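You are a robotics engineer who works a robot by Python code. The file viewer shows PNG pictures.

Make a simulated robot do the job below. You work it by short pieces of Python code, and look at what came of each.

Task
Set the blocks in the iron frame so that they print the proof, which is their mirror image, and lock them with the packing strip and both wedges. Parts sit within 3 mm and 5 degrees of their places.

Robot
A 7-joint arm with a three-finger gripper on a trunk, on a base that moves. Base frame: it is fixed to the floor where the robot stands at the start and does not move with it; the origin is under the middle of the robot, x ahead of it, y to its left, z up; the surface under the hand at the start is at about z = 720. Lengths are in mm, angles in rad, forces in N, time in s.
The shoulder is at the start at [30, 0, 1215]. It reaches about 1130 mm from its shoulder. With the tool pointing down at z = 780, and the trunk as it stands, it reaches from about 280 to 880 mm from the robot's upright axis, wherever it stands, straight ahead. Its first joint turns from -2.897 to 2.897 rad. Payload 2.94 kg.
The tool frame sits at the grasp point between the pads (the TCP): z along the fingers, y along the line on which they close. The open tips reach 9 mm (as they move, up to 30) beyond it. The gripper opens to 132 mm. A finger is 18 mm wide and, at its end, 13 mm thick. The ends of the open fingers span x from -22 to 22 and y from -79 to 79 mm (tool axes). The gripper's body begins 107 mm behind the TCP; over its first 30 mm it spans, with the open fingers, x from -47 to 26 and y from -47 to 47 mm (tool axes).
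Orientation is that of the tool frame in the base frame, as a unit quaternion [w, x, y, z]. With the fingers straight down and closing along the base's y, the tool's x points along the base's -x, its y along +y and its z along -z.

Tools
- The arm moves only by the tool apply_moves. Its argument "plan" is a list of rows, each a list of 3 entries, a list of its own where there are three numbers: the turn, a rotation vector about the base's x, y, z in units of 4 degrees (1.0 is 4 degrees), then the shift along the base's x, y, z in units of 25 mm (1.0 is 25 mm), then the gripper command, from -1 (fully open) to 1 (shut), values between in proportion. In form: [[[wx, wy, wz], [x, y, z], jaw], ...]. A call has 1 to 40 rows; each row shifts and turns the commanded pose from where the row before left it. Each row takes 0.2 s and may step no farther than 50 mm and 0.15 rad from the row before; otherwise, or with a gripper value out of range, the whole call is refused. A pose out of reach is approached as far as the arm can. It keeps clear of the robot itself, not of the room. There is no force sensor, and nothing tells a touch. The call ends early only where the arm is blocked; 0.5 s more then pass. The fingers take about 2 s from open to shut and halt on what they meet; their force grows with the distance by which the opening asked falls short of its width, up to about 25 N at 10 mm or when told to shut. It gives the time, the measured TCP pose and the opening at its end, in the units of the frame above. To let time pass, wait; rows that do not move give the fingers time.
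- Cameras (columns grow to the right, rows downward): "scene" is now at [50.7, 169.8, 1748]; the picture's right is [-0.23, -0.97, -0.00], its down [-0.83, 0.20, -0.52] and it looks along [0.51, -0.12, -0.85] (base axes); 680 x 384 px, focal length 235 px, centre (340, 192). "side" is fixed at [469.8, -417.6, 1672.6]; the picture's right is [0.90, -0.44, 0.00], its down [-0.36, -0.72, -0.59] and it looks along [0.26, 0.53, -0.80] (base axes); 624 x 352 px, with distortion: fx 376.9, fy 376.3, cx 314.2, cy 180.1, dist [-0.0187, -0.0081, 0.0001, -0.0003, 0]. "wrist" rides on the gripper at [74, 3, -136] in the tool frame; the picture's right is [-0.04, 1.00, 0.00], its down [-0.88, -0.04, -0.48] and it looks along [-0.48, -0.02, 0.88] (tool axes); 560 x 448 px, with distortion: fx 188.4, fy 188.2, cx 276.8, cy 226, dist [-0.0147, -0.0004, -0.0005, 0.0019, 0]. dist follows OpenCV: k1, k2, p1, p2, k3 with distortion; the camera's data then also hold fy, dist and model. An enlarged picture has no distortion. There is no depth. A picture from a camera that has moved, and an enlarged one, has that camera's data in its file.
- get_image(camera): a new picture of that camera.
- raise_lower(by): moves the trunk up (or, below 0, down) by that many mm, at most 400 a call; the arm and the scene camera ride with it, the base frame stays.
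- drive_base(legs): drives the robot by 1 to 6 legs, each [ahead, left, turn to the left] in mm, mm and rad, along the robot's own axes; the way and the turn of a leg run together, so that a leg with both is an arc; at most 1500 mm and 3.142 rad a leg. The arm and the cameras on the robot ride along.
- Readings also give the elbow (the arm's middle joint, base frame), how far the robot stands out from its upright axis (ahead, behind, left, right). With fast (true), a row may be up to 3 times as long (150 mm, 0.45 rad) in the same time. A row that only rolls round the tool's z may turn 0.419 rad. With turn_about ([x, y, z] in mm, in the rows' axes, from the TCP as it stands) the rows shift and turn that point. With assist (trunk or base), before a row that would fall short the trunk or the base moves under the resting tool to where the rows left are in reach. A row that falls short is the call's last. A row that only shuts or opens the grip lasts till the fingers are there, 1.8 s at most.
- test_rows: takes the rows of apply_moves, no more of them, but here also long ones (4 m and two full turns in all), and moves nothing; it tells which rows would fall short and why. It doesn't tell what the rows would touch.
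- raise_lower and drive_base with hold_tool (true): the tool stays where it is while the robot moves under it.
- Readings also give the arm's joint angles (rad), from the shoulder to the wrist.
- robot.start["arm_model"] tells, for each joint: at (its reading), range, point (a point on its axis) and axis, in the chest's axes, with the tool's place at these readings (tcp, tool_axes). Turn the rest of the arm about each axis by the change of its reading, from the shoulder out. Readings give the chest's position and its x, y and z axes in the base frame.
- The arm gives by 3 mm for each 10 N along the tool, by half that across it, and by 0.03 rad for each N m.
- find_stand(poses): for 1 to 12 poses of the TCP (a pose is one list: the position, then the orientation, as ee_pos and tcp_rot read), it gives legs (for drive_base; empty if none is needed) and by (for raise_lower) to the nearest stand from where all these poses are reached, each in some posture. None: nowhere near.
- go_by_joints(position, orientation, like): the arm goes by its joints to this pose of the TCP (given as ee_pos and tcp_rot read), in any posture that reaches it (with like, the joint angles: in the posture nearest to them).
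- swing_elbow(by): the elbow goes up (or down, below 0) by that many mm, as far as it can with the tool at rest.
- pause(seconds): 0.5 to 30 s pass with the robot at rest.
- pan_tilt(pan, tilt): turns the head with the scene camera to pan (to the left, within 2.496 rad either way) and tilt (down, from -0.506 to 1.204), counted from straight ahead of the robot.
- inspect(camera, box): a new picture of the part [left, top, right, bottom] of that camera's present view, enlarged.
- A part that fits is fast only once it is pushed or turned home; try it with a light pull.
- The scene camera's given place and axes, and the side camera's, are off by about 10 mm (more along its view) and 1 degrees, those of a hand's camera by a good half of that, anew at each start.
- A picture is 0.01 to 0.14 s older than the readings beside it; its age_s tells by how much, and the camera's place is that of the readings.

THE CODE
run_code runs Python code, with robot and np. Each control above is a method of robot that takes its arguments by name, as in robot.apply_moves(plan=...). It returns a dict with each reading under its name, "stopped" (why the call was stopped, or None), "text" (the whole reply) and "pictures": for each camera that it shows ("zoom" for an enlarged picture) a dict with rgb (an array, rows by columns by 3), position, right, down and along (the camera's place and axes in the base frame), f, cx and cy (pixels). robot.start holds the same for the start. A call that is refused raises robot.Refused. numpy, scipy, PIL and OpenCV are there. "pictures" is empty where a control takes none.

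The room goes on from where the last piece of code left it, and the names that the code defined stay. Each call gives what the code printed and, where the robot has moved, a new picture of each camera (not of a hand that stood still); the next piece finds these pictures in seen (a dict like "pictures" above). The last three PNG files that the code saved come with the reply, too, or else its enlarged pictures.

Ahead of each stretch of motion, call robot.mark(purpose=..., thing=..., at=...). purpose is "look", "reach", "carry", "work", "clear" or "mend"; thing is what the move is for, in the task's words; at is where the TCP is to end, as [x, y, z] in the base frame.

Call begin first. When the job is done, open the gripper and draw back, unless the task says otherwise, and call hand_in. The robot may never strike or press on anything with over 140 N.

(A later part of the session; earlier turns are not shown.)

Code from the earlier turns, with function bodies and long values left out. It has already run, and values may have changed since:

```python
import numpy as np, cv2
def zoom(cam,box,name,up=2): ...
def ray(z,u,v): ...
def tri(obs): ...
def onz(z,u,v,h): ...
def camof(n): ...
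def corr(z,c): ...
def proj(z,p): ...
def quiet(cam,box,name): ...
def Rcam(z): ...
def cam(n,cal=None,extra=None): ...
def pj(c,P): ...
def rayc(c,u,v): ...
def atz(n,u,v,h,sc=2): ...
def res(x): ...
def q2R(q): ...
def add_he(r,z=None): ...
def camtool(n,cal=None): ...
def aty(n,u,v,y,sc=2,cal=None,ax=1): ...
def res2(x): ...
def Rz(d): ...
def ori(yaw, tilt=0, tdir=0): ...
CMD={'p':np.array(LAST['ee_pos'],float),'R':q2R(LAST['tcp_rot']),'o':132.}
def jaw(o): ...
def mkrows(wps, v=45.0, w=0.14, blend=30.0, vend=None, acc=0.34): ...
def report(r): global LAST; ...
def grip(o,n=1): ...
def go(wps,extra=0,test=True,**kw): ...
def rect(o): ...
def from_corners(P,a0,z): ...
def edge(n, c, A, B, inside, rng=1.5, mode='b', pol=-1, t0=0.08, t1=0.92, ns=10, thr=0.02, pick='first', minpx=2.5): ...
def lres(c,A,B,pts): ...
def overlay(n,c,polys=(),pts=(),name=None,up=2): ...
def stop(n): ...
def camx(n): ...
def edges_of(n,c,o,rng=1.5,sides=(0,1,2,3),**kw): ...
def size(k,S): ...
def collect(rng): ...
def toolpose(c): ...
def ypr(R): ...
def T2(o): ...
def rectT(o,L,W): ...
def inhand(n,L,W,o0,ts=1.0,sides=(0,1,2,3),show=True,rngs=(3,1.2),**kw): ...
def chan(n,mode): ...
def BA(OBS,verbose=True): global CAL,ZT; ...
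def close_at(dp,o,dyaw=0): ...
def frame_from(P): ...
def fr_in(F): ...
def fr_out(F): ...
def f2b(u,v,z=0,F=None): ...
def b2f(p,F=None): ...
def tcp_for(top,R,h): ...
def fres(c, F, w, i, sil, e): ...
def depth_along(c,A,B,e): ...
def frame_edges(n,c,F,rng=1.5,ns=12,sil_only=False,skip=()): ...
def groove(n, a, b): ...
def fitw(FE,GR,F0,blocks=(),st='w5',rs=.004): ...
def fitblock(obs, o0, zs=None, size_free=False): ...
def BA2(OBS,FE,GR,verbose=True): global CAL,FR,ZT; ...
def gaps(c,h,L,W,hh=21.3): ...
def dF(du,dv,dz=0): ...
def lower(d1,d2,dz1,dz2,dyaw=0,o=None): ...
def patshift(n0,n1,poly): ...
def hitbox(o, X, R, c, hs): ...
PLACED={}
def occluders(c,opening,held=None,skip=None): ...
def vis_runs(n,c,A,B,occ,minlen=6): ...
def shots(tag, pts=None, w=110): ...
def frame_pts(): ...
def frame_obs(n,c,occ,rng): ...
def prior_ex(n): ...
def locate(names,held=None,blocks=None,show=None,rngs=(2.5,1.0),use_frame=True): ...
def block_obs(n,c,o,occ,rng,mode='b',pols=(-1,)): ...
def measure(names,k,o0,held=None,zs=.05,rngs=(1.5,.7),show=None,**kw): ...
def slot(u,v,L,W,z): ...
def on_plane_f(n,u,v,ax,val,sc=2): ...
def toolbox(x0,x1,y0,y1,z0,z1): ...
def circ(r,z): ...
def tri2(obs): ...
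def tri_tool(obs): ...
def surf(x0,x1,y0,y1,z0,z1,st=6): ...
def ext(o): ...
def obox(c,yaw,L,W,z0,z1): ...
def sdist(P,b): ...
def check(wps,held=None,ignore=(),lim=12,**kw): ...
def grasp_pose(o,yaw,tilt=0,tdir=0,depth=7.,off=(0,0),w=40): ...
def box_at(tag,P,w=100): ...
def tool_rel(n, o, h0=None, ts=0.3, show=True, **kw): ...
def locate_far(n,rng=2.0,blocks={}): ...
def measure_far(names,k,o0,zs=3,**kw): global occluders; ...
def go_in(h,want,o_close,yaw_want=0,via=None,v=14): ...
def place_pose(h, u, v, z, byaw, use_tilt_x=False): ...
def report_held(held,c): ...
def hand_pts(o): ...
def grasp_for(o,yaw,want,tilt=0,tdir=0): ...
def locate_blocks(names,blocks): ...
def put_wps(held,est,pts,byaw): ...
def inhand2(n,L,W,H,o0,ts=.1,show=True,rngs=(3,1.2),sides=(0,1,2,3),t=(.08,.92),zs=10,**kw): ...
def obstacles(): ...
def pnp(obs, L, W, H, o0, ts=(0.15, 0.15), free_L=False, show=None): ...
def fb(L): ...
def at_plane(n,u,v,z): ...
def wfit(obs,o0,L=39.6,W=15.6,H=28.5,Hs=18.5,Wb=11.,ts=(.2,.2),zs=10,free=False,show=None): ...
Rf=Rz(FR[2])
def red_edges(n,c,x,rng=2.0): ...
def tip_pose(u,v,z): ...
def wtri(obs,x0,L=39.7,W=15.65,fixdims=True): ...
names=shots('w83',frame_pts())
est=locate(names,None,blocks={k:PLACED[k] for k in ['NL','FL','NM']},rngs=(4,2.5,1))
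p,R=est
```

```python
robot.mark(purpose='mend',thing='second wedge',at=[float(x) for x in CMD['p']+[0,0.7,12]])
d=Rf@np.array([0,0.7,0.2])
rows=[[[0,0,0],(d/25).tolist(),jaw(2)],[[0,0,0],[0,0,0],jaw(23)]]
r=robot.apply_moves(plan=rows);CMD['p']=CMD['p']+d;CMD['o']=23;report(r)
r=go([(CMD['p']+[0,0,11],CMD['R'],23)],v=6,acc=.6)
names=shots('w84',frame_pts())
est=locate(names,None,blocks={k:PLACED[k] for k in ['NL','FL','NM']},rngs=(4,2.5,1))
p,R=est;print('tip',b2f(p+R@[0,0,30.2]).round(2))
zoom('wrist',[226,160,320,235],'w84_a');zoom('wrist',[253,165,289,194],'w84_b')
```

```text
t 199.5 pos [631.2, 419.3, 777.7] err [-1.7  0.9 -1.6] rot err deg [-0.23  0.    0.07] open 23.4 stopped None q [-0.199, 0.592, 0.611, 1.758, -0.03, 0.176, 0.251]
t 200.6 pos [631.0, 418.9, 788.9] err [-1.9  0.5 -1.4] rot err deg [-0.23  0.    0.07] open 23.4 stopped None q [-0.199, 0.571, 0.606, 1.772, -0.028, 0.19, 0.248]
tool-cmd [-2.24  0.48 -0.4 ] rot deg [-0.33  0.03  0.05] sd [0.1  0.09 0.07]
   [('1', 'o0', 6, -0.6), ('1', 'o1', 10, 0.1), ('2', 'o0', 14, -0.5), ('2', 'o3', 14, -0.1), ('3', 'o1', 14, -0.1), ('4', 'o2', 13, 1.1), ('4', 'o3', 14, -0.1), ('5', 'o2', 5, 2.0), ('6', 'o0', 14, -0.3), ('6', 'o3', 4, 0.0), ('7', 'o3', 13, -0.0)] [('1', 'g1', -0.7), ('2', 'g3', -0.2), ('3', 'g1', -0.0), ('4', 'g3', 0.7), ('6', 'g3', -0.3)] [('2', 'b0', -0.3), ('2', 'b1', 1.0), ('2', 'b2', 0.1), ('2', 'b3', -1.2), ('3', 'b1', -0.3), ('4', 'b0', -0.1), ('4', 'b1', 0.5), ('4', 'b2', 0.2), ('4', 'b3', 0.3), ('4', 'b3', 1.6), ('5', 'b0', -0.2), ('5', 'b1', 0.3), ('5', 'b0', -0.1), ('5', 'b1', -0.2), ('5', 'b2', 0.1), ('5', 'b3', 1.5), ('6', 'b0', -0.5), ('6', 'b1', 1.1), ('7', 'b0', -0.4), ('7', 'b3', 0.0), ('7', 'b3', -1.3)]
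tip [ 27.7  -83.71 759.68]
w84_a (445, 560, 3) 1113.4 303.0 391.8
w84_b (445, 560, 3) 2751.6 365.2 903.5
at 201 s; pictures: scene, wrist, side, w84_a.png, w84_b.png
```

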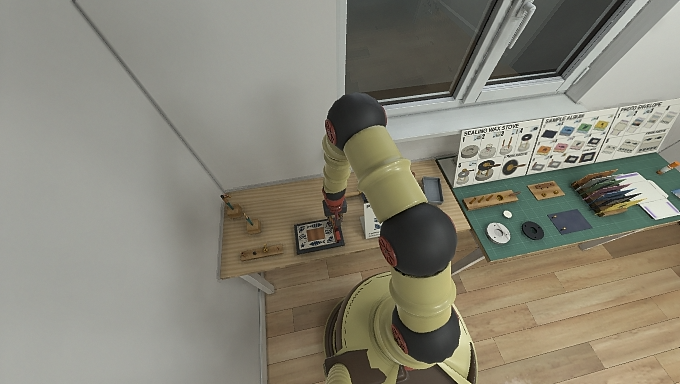

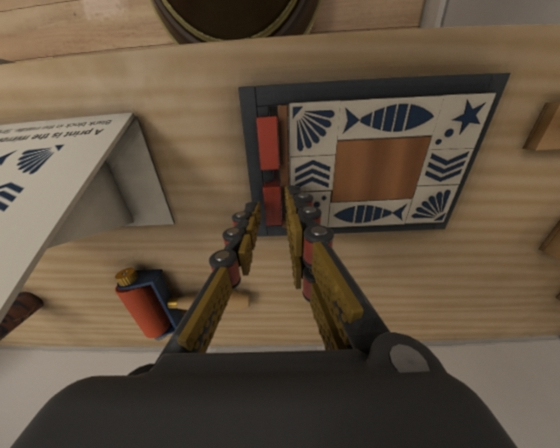

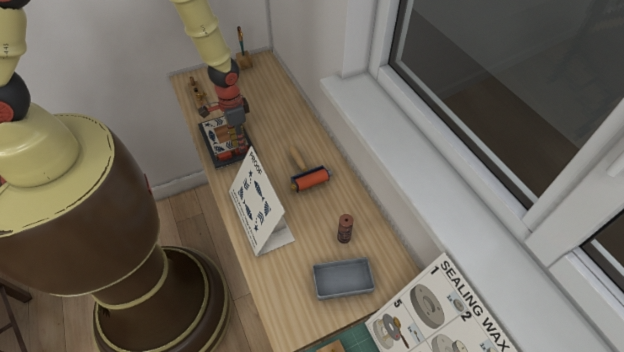

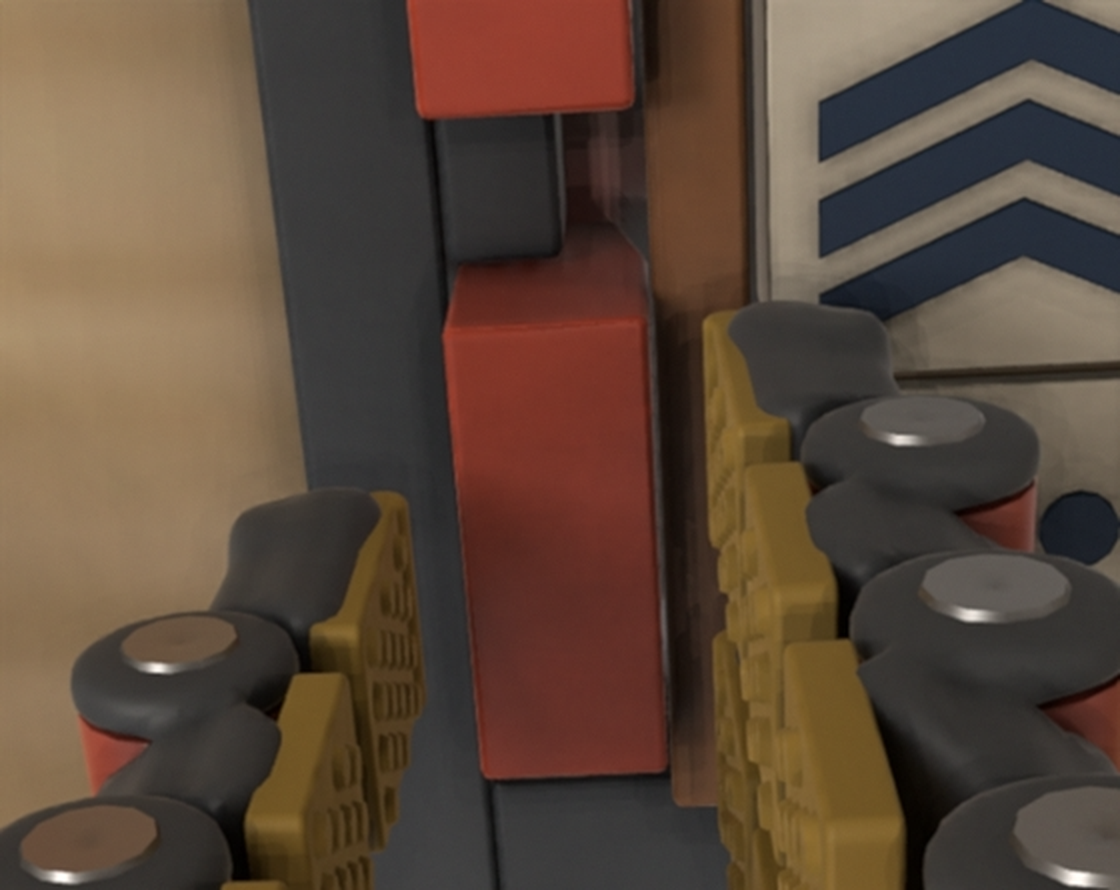

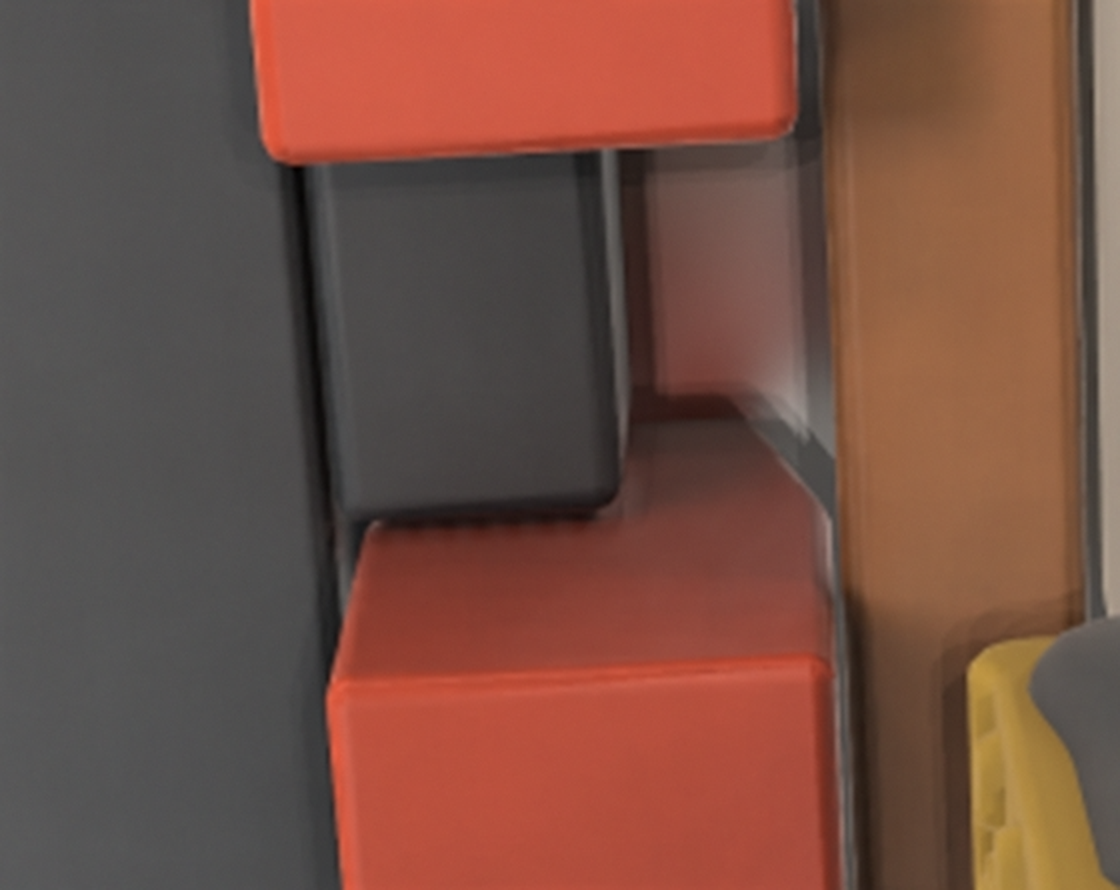

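```python
o2=[('w84_a',444,329,(-1,-1)),('w84_a',647,318,(-1,1)),('w84_a',483,781,(1,-1)),('w84_a',668,772,(1,1))]
xb=wtri(o2,[27.9,-84,753.5,0])
p,R=est;tip=b2f(p+R@[0,0,30.2])
d=Rf@np.array([-0.6,0,0])
p1=CMD['p']+d
pc=p1+[0,0,753.4-tip[2]-0.6]
robot.mark(purpose='work',thing='second wedge',at=[float(x) for x in pc])
rows=[[[0,0,0],(d/25).tolist(),jaw(3)],[[0,0,0],[0,0,0],jaw(3)]]
r=robot.apply_moves(plan=rows);CMD['p']=p1;CMD['o']=3;report(r)
r=go([(pc-[0,0,15],CMD['R'],3)],v=4,acc=.5,extra=3)
names=shots('w85',frame_pts())
est=locate(names,None,blocks={k:PLACED[k] for k in ['NL','FL','NM']},rngs=(4,2.5,1))
p,R=est;print('tip',b2f(p+R@[0,0,30.2]).round(2))
zoom('wrist',[226,160,320,235],'w85_a');zoom('wrist',[253,170,289,199],'w85_b')
```

```text
[ 27.25 -83.95 754.84   0.05  39.7   15.65] sd z 0.48 res [-0.3 -0.4  0.1  0.3  0.8 -0.3 -0.5  0.5]
t 201.7 pos [630.3, 419.2, 790.3] err [-2.   0.8  0. ] rot err deg [-0.46  0.01 -0.05] open 2.2 stopped None q [-0.199, 0.569, 0.606, 1.772, -0.031, 0.192, 0.253]
t 203.8 pos [631.3, 418.0, 782.9] err [-1.  -0.4 14.5] rot err deg [-0.46  0.12 -0.16] open 0.6 stopped None q [-0.199, 0.597, 0.604, 1.745, -0.033, 0.197, 0.257]
tool-cmd [-1.77  0.61 14.39] rot deg [-0.43  0.21 -0.07] sd [0.1  0.12 0.09]
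   [('1', 'o1', 11, 0.1), ('2', 'o0', 14, -0.6), ('2', 'o3', 14, -0.0), ('3', 'o1', 9, -0.2), ('3', 'o2', 14, 2.7), ('4', 'o2', 13, 1.1), ('4', 'o3', 14, 0.0), ('6', 'o0', 14, -0.3), ('6', 'o3', 4, -0.1), ('7', 'o1', 12, 0.0), ('8', 'o3', 14, -0.1)] [('2', 'g3', -0.0), ('3', 'g1', 0.0), ('4', 'g3', 0.8), ('6', 'g3', -0.1)] [('2', 'b0', -0.1), ('2', 'b1', 0.9), ('2', 'b2', -0.0), ('2', 'b3', -1.1), ('3', 'b1', -0.5), ('4', 'b0', -0.2), ('4', 'b1', 0.3), ('4', 'b2', 0.3), ('4', 'b3', 0.4), ('4', 'b3', 1.9), ('5', 'b1', -0.3), ('5', 'b0', -0.1), ('5', 'b1', -0.5), ('5', 'b2', 0.1), ('6', 'b0', -0.5), ('6', 'b1', 0.8), ('8', 'b0', -0.4), ('8', 'b3', 0.2), ('8', 'b2', 0.0), ('8', 'b3', -1.0)]
tip [ 27.46 -83.63 752.59]
w85_a (445, 560, 3) 1113.4 303.0 391.8
w85_b (445, 560, 3) 2751.6 365.2 829.7
at 204 s; pictures: scene, wrist, side, w85_a.png, w85_b.png
```

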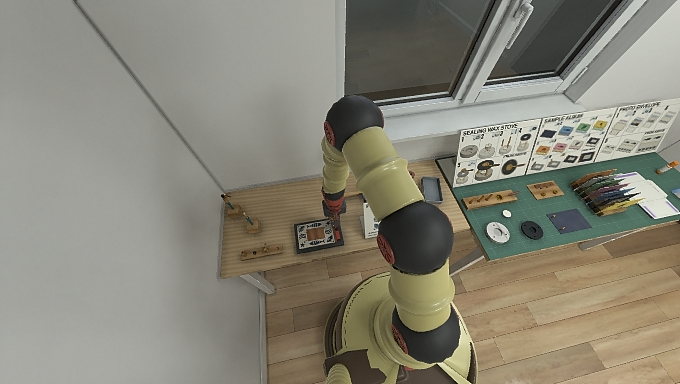

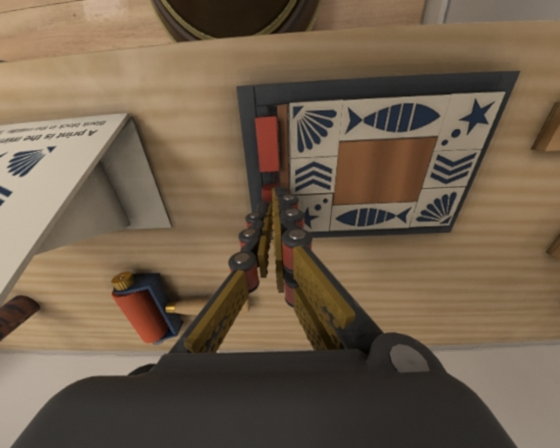

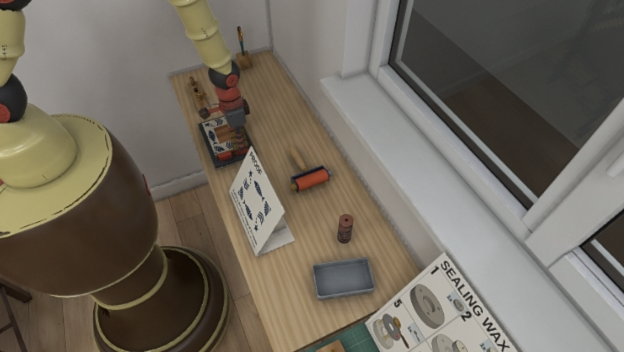

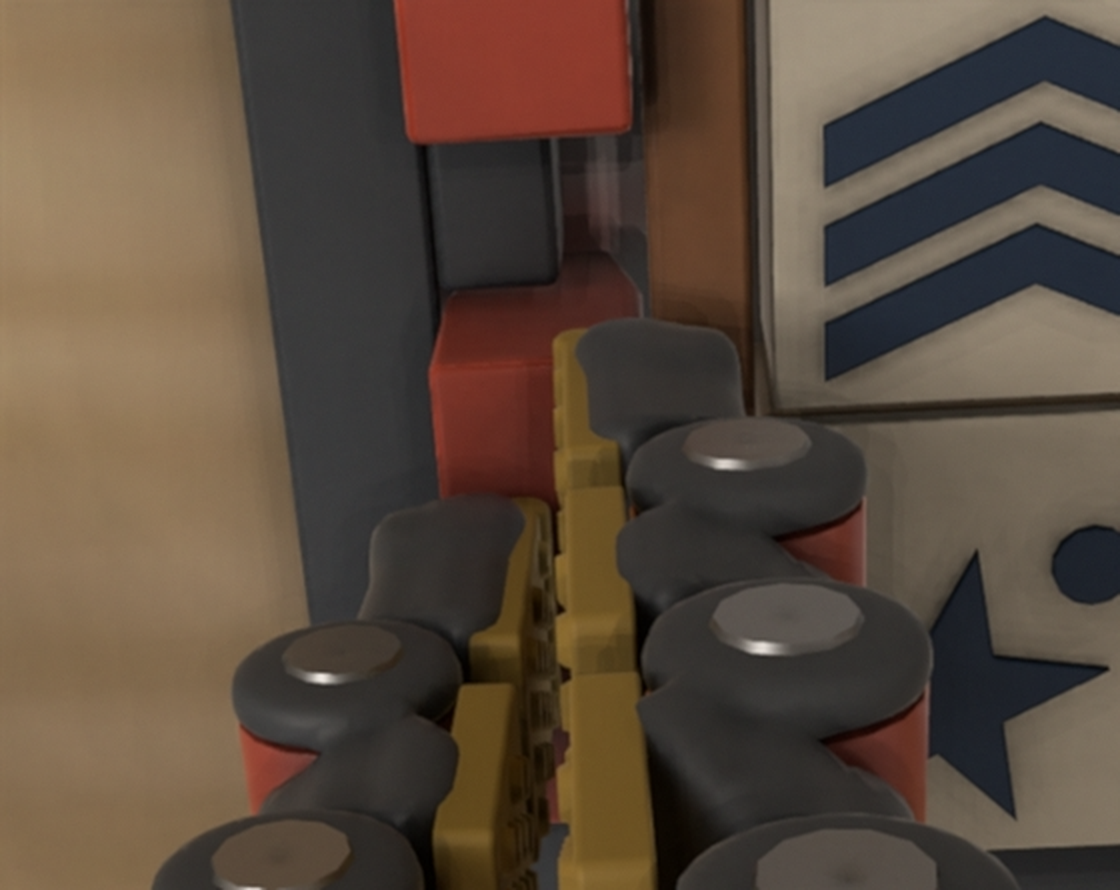

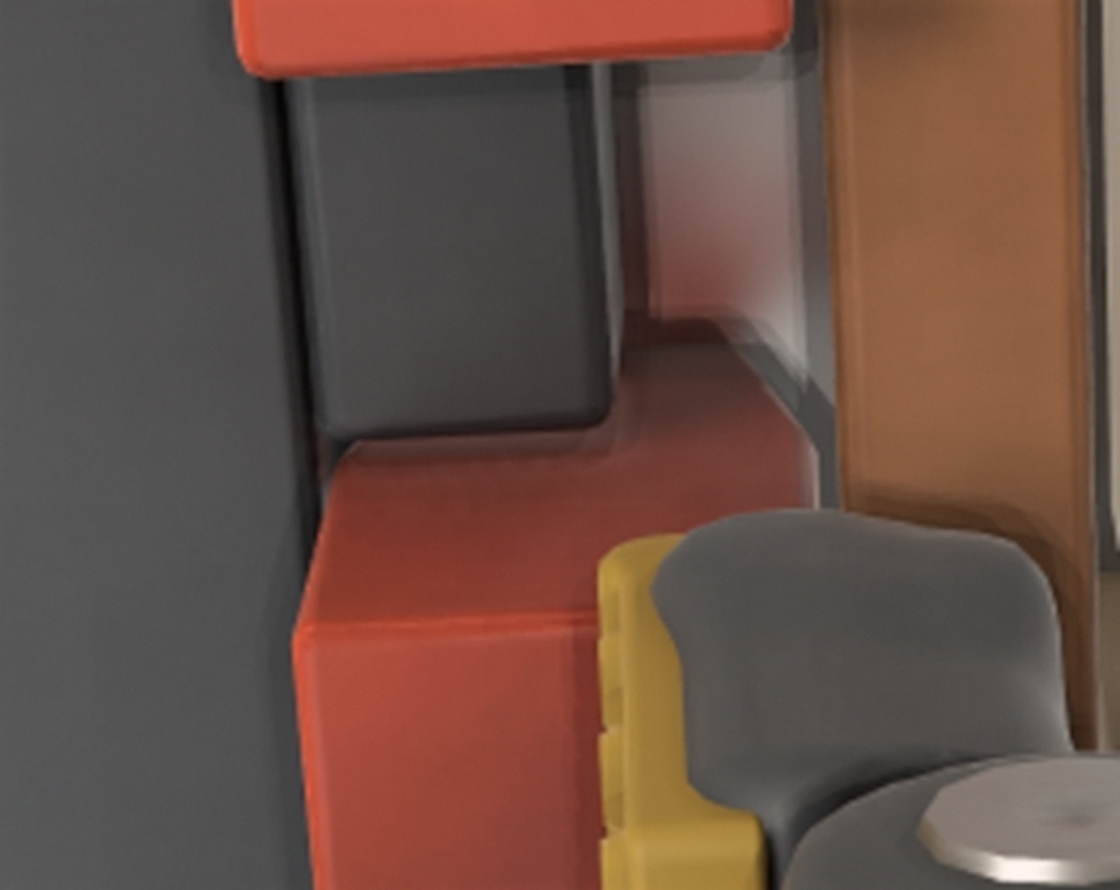

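```python
print('press 1',b2f(at_plane('w76_a',436,367,754.5)).round(2),'before',b2f(at_plane('w75_a',462,320,754.5)).round(2))
print('press 2',b2f(at_plane('w85_a',429.5,368.5,754.5)).round(2),'before',b2f(at_plane('w84_a',444,329,754.5)).round(2))
print('first wedge far-right corner',b2f(at_plane('w85_a',408,144,754.5)).round(2),b2f(at_plane('w76_a',415,143,754.5)).round(2))
for n,u,v in [('w78_a',437,381),('w80_a',437,381),('w82_a',437,381),('w83_a',437,381),('w77_a',428,344)]: print(n,b2f(at_plane(n,u,v,754.5)).round(2))
```

```text
press 1 [  8.17 -92.26 754.5 ] before [  7.35 -91.38 754.5 ]
press 2 [  8.11 -92.33 754.5 ] before [  7.57 -91.79 754.5 ]
first wedge far-right corner [ -8.37 -92.34 754.5 ] [ -8.3 -92.3 754.5]
w78_a [  8.1  -92.32 754.5 ]
w80_a [  7.84 -92.15 754.5 ]
w82_a [  8.22 -92.1  754.5 ]
w83_a [  7.58 -92.27 754.5 ]
w77_a [  7.87 -92.35 754.5 ]
at 204 s; pictures: none, as the robot has not moved
```

```python
print('stop70',b2f(at_plane('w70_a',443,394,754.5)).round(2))
p_up=CMD['p']+[0,0,14.4+4]
robot.mark(purpose='reach',thing='second wedge',at=[float(x) for x in p_up-[0,0,7]])
rows,poses=mkrows([(p_up,CMD['R'],3)],v=7,acc=.6)
rows+=[[[0,0,0],[0,0,0],jaw(22)]]
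r=robot.apply_moves(plan=rows);CMD['p']=p_up;CMD['o']=22;report(r)
names=shots('w86',frame_pts())
est=locate(names,None,blocks={k:PLACED[k] for k in ['NL','FL','NM']},rngs=(4,2.5,1))
p,R=est;tip=b2f(p+R@[0,0,30.2]);print('tip',tip.round(2))
zoom('wrist',[226,160,320,235],'w86_a')
d=Rf@np.array([27.9-tip[0],-84.35-tip[1],749.8-tip[2]]);print(d)
rows,poses=mkrows([(CMD['p']+d*[1,1,.3],CMD['R'],22),(CMD['p']+d,CMD['R'],22)],v=4,acc=.6,blend=2)
rows+=[[[0,0,0],[0,0,0],jaw(22)],[[0,0,0],[0,0,0],jaw(12.5)]]
r=robot.apply_moves(plan=rows);CMD['p']=CMD['p']+d;CMD['o']=12.5;report(r)
names=shots('w87',frame_pts())
est=locate(names,None,blocks={k:PLACED[k] for k in ['NL','FL','NM']},rngs=(4,2.5,1))
p,R=est;print('tip',b2f(p+R@[0,0,30.2]).round(2))
zoom('wrist',[226,160,320,235],'w87_a');zoom('wrist',[253,170,289,199],'w87_b')
```

```text
stop70 [  8.05 -92.38 754.5 ]
t 205.5 pos [630.5, 418.7, 787.3] err [-1.8  0.3  0.5] rot err deg [-0.46  0.12 -0.05] open 22.0 stopped None q [-0.199, 0.576, 0.609, 1.766, -0.026, 0.19, 0.25]
tool-cmd [-2.38  0.44  0.16] rot deg [-0.39  0.25 -0.01] sd [0.1  0.1  0.08]
   [('1', 'o0', 6, -0.5), ('1', 'o1', 9, 0.2), ('2', 'o0', 14, -0.6), ('2', 'o3', 14, -0.0), ('3', 'o1', 14, 0.0), ('4', 'o2', 4, 1.3), ('4', 'o3', 14, 0.0), ('6', 'o0', 14, -0.2), ('6', 'o3', 4, 0.0)] [('1', 'g1', -0.7), ('2', 'g3', -0.2), ('3', 'g1', -0.1), ('4', 'g3', 0.6), ('6', 'g3', -0.3)] [('2', 'b0', -0.2), ('2', 'b1', 1.2), ('2', 'b2', -0.0), ('2', 'b3', -1.3), ('4', 'b0', -0.0), ('4', 'b1', 0.7), ('4', 'b2', 0.1), ('4', 'b3', 0.2), ('4', 'b2', 0.1), ('4', 'b3', 1.5), ('5', 'b1', 0.3), ('5', 'b0', -0.0), ('5', 'b1', -0.1), ('5', 'b2', -0.0), ('5', 'b3', 1.5), ('6', 'b0', -0.5)]
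tip [ 26.84 -83.79 756.77]
w86_a (445, 560, 3) 1113.4 303.0 391.8
[ 1.04769743 -0.5850219  -6.96737033]
t 207.1 pos [632.3, 418.2, 777.9] err [-1.   0.3 -1.9] rot err deg [0.   0.11 0.07] open 16.1 stopped None q [-0.192, 0.592, 0.611, 1.756, 0.005, 0.18, 0.211]
tool-cmd [-2.09  0.07 -0.29] rot deg [ 0.03  0.22 -0.01] sd [0.09 0.14 0.11]
   [('1', 'o0', 4, -0.7), ('1', 'o1', 9, 0.0), ('2', 'o0', 14, -0.7), ('2', 'o3', 14, -0.1), ('3', 'o1', 9, -0.1), ('3', 'o2', 14, 2.5), ('4', 'o2', 14, 1.1), ('4', 'o3', 14, -0.1), ('5', 'o2', 4, 2.0), ('6', 'o0', 14, -0.3), ('6', 'o3', 4, 0.1), ('7', 'o1', 10, 0.1), ('8', 'o3', 14, -0.1)] [('1', 'g1', -0.5), ('2', 'g3', -0.1), ('3', 'g1', -0.1), ('4', 'g3', 0.8), ('6', 'g3', -0.3)] [('2', 'b0', -0.1), ('2', 'b1', 0.9), ('2', 'b2', -0.0), ('2', 'b3', -1.0), ('4', 'b0', -0.1), ('4', 'b1', 0.4), ('4', 'b2', 0.3), ('4', 'b3', 0.5), ('4', 'b2', 0.4), ('4', 'b3', 1.9), ('5', 'b0', -0.1), ('5', 'b1', -0.5), ('5', 'b2', 0.3), ('6', 'b0', -0.5), ('6', 'b1', 1.0), ('8', 'b0', -0.5), ('8', 'b3', 0.3), ('8', 'b2', 0.0), ('8', 'b3', -1.0)]
tip [ 28.22 -84.49 749.34]
w87_a (445, 560, 3) 1113.4 303.0 391.8
w87_b (445, 560, 3) 2751.6 365.2 829.7
at 207 s; pictures: scene, wrist, side, w86_a.png, w87_a.png, w87_b.png
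```

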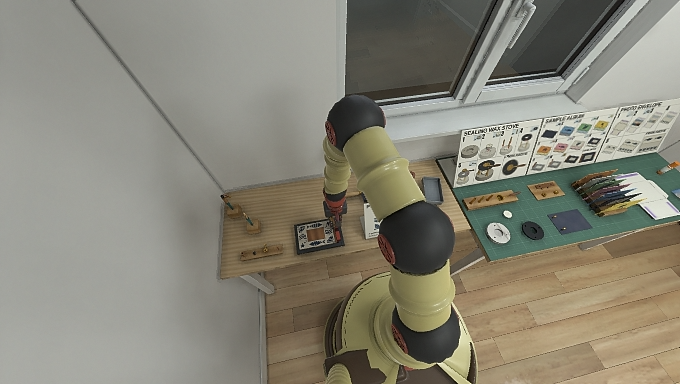

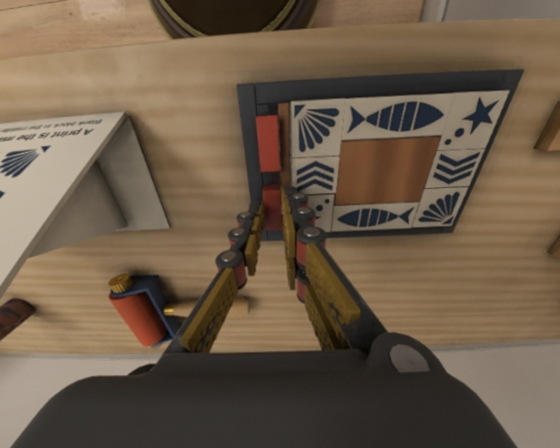

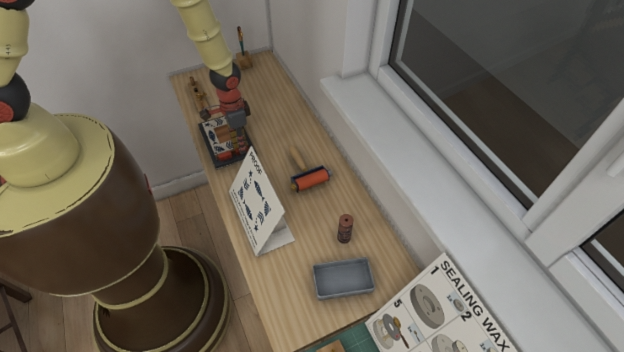

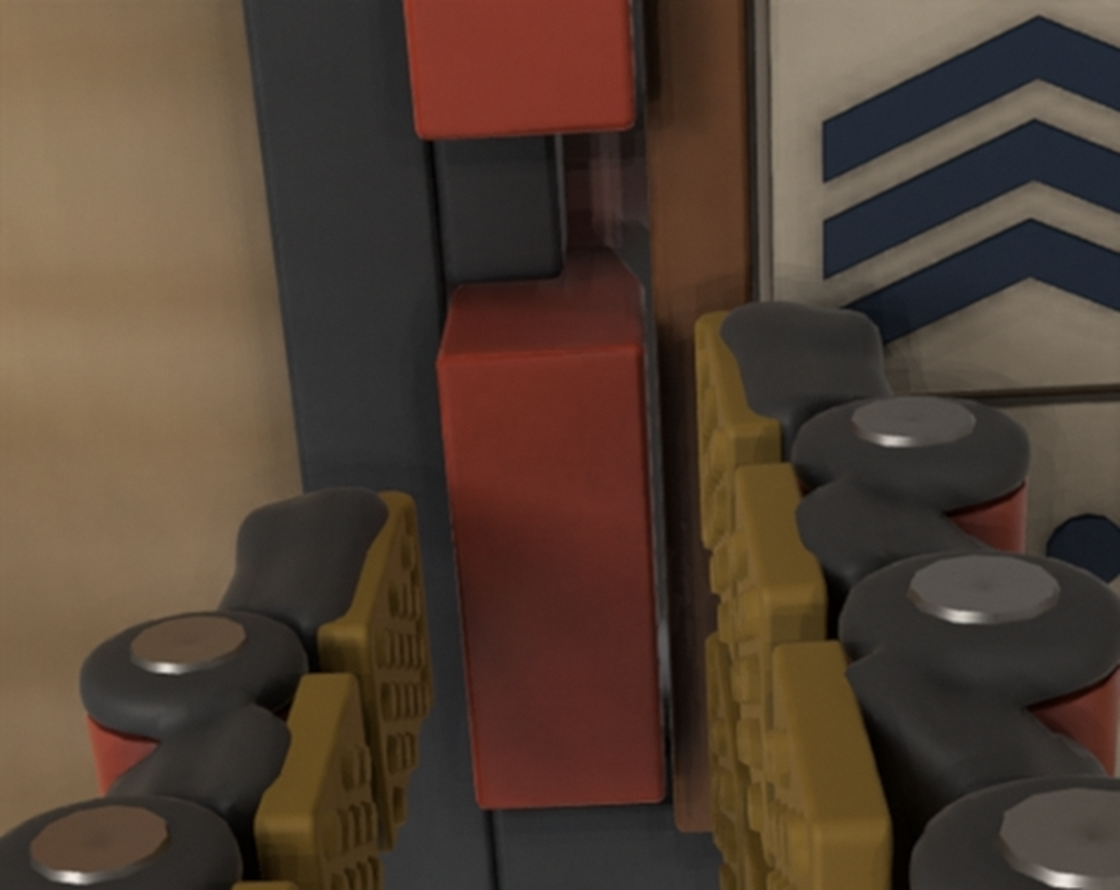

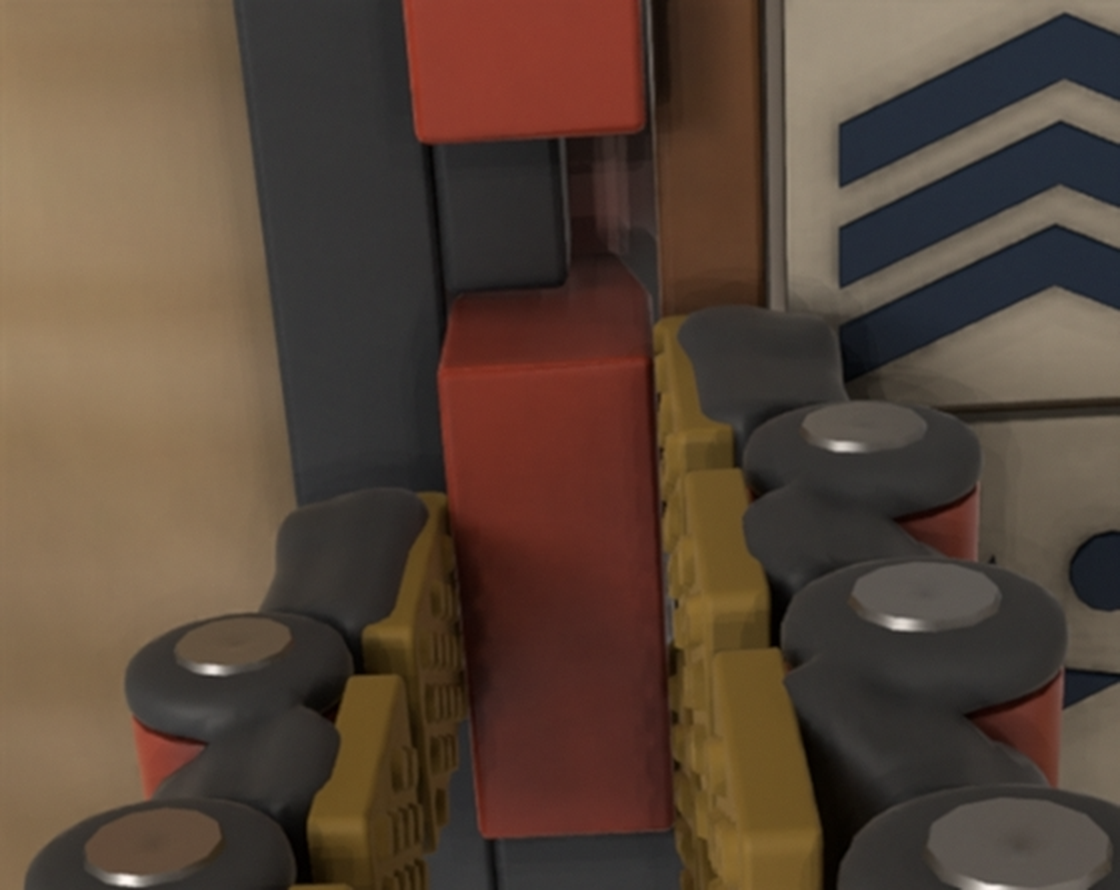

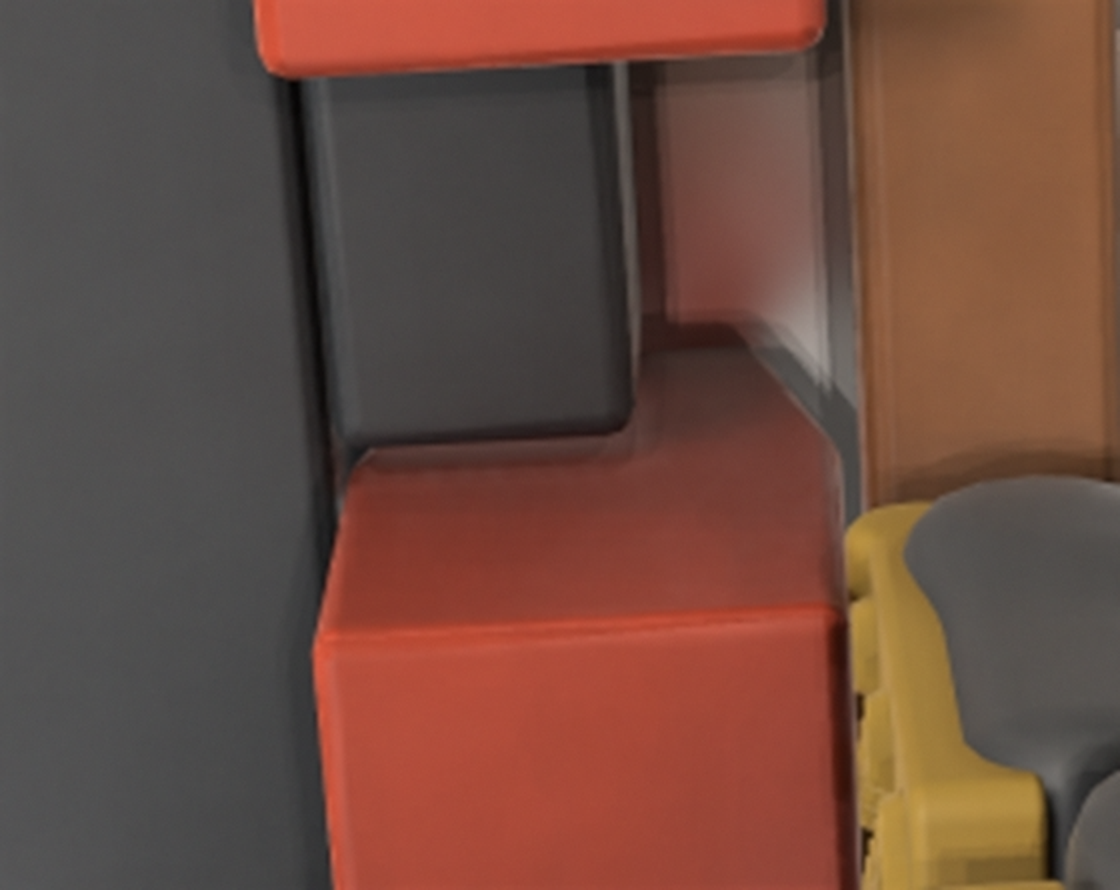

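```python
robot.mark(purpose='work',thing='second wedge',at=[float(x) for x in CMD['p']+[0,0,1.1]])
r=go([(CMD['p']+[0,0,1.1],CMD['R'],12.5)],v=.6,acc=1)
names=shots('w88',frame_pts())
est=locate(names,None,blocks={k:PLACED[k] for k in ['NL','FL','NM']},rngs=(4,2.5,1))
p,R=est;print('tip',b2f(p+R@[0,0,30.2]).round(2))
zoom('wrist',[226,160,320,235],'w88_a');zoom('wrist',[253,170,289,199],'w88_b')
```

```text
t 207.6 pos [632.3, 418.2, 777.9] err [-1.   0.3 -3. ] rot err deg [0.   0.11 0.07] open 16.1 stopped None q [-0.192, 0.59, 0.613, 1.756, 0.007, 0.18, 0.209]
tool-cmd [-2.09  0.09 -1.39] rot deg [ 0.04  0.21 -0.02] sd [0.09 0.14 0.11]
   [('1', 'o0', 4, -0.7), ('1', 'o1', 9, 0.0), ('2', 'o0', 14, -0.7), ('2', 'o3', 14, -0.1), ('3', 'o1', 9, -0.1), ('3', 'o2', 14, 2.5), ('4', 'o2', 14, 1.1), ('4', 'o3', 14, -0.1), ('5', 'o2', 4, 2.0), ('6', 'o0', 14, -0.3), ('6', 'o3', 4, 0.1), ('7', 'o1', 10, 0.1), ('8', 'o3', 14, -0.1)] [('1', 'g1', -0.5), ('2', 'g3', -0.1), ('3', 'g1', -0.0), ('4', 'g3', 0.9), ('6', 'g3', -0.2)] [('2', 'b0', -0.1), ('2', 'b1', 0.9), ('2', 'b2', -0.0), ('2', 'b3', -1.1), ('4', 'b0', -0.1), ('4', 'b1', 0.4), ('4', 'b2', 0.3), ('4', 'b3', 0.5), ('4', 'b2', 0.4), ('4', 'b3', 1.9), ('5', 'b0', -0.1), ('5', 'b1', -0.5), ('5', 'b2', 0.3), ('6', 'b0', -0.5), ('6', 'b1', 1.0), ('8', 'b0', -0.5), ('8', 'b3', 0.3), ('8', 'b2', 0.0), ('8', 'b3', -1.0)]
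tip [ 28.21 -84.47 749.35]
w88_a (445, 560, 3) 1113.4 303.0 391.8
w88_b (445, 560, 3) 2751.6 365.2 829.7
at 208 s; pictures: scene, wrist, side, w88_a.png, w88_b.png
```

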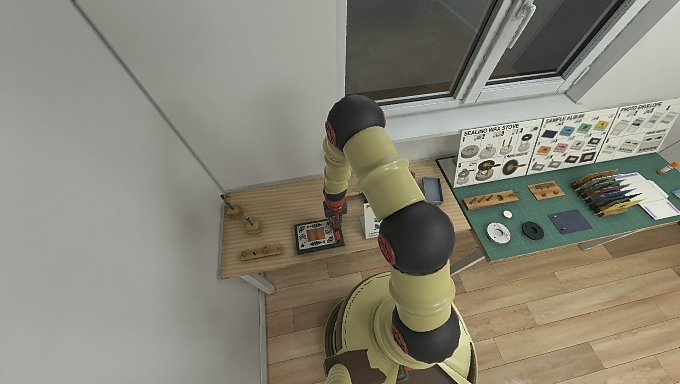

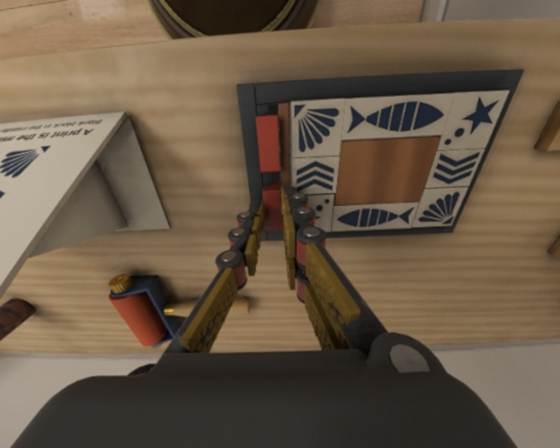

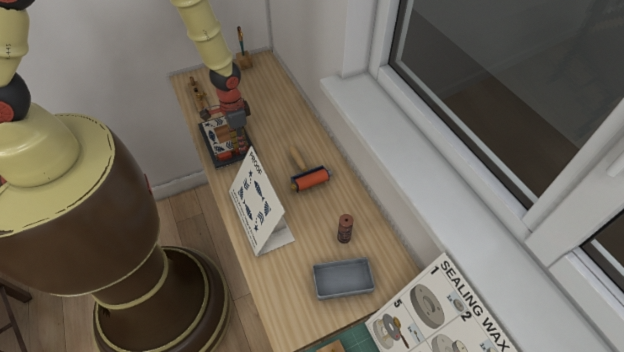

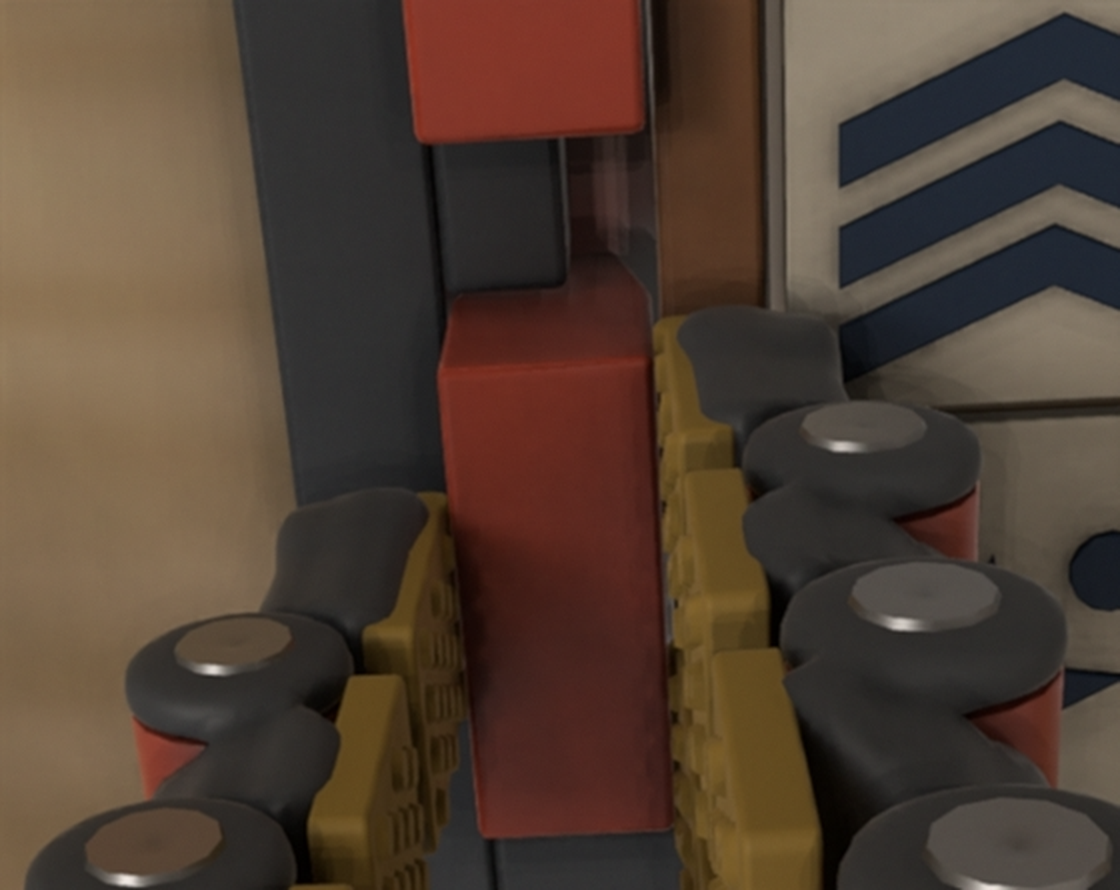

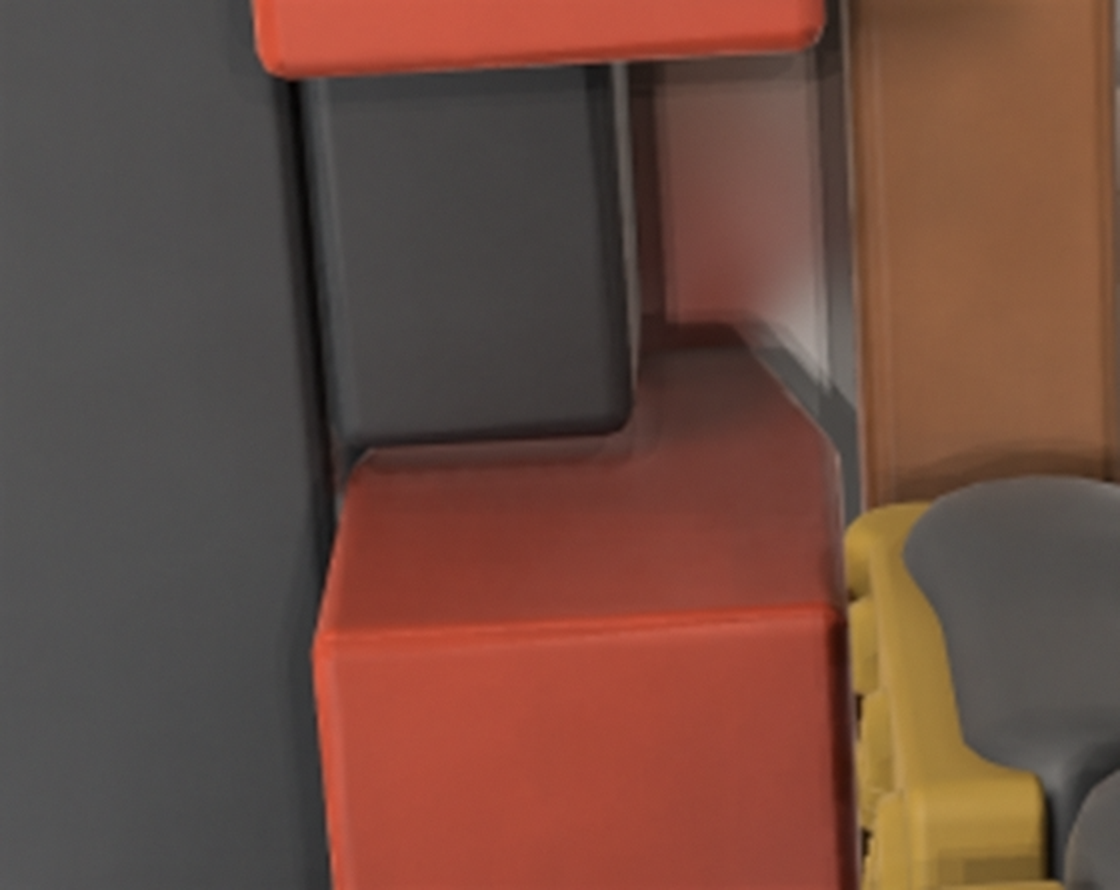

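```python
pe=np.array([612.,492.,890.])
robot.mark(purpose='clear',thing='second wedge',at=pe.tolist())
grip(23)
zoom('wrist',[253,170,289,199],'w89_b')
W=[(CMD['p']+[0,0,40],CMD['R'],23),(pe,CMD['R'],100)]
check(W,lim=15,acc=.25,blend=30)
r=go(W,acc=.25,blend=30)
zoom('scene',[280,205,393,269],'s90_a')
zoom('wrist',[170,110,390,286],'w90_a')
```

```text
t 208.5 pos [630.8, 418.9, 780.9] err [-2.5  1.  -0. ] rot err deg [0.   0.11 0.07] open 22.9 stopped None q [-0.194, 0.588, 0.611, 1.756, 0.005, 0.183, 0.213]
w89_b (445, 560, 3) 2751.6 365.2 829.7
7 rows; every row is in reach {('fing', 'MR'): (10.5, 0.0), ('fing', 'FR'): (10.5, 0.0), ('fing', 'strip'): (11.7, 0.0)}
t 210.4 pos [609.4, 492.5, 889.9] err [-2.6  0.5 -0.1] rot err deg [-0.11  0.12 -0.05] open 99.7 stopped None q [-0.358, 0.356, 0.543, 1.881, -0.002, 0.36, 0.386]
s90_a (384, 680, 3) 1410.8 361.0 -78.0
w90_a (445, 560, 3) 471.1 273.1 293.7
at 210 s; pictures: scene, wrist, side, w89_b.png, s90_a.png, w90_a.png
```

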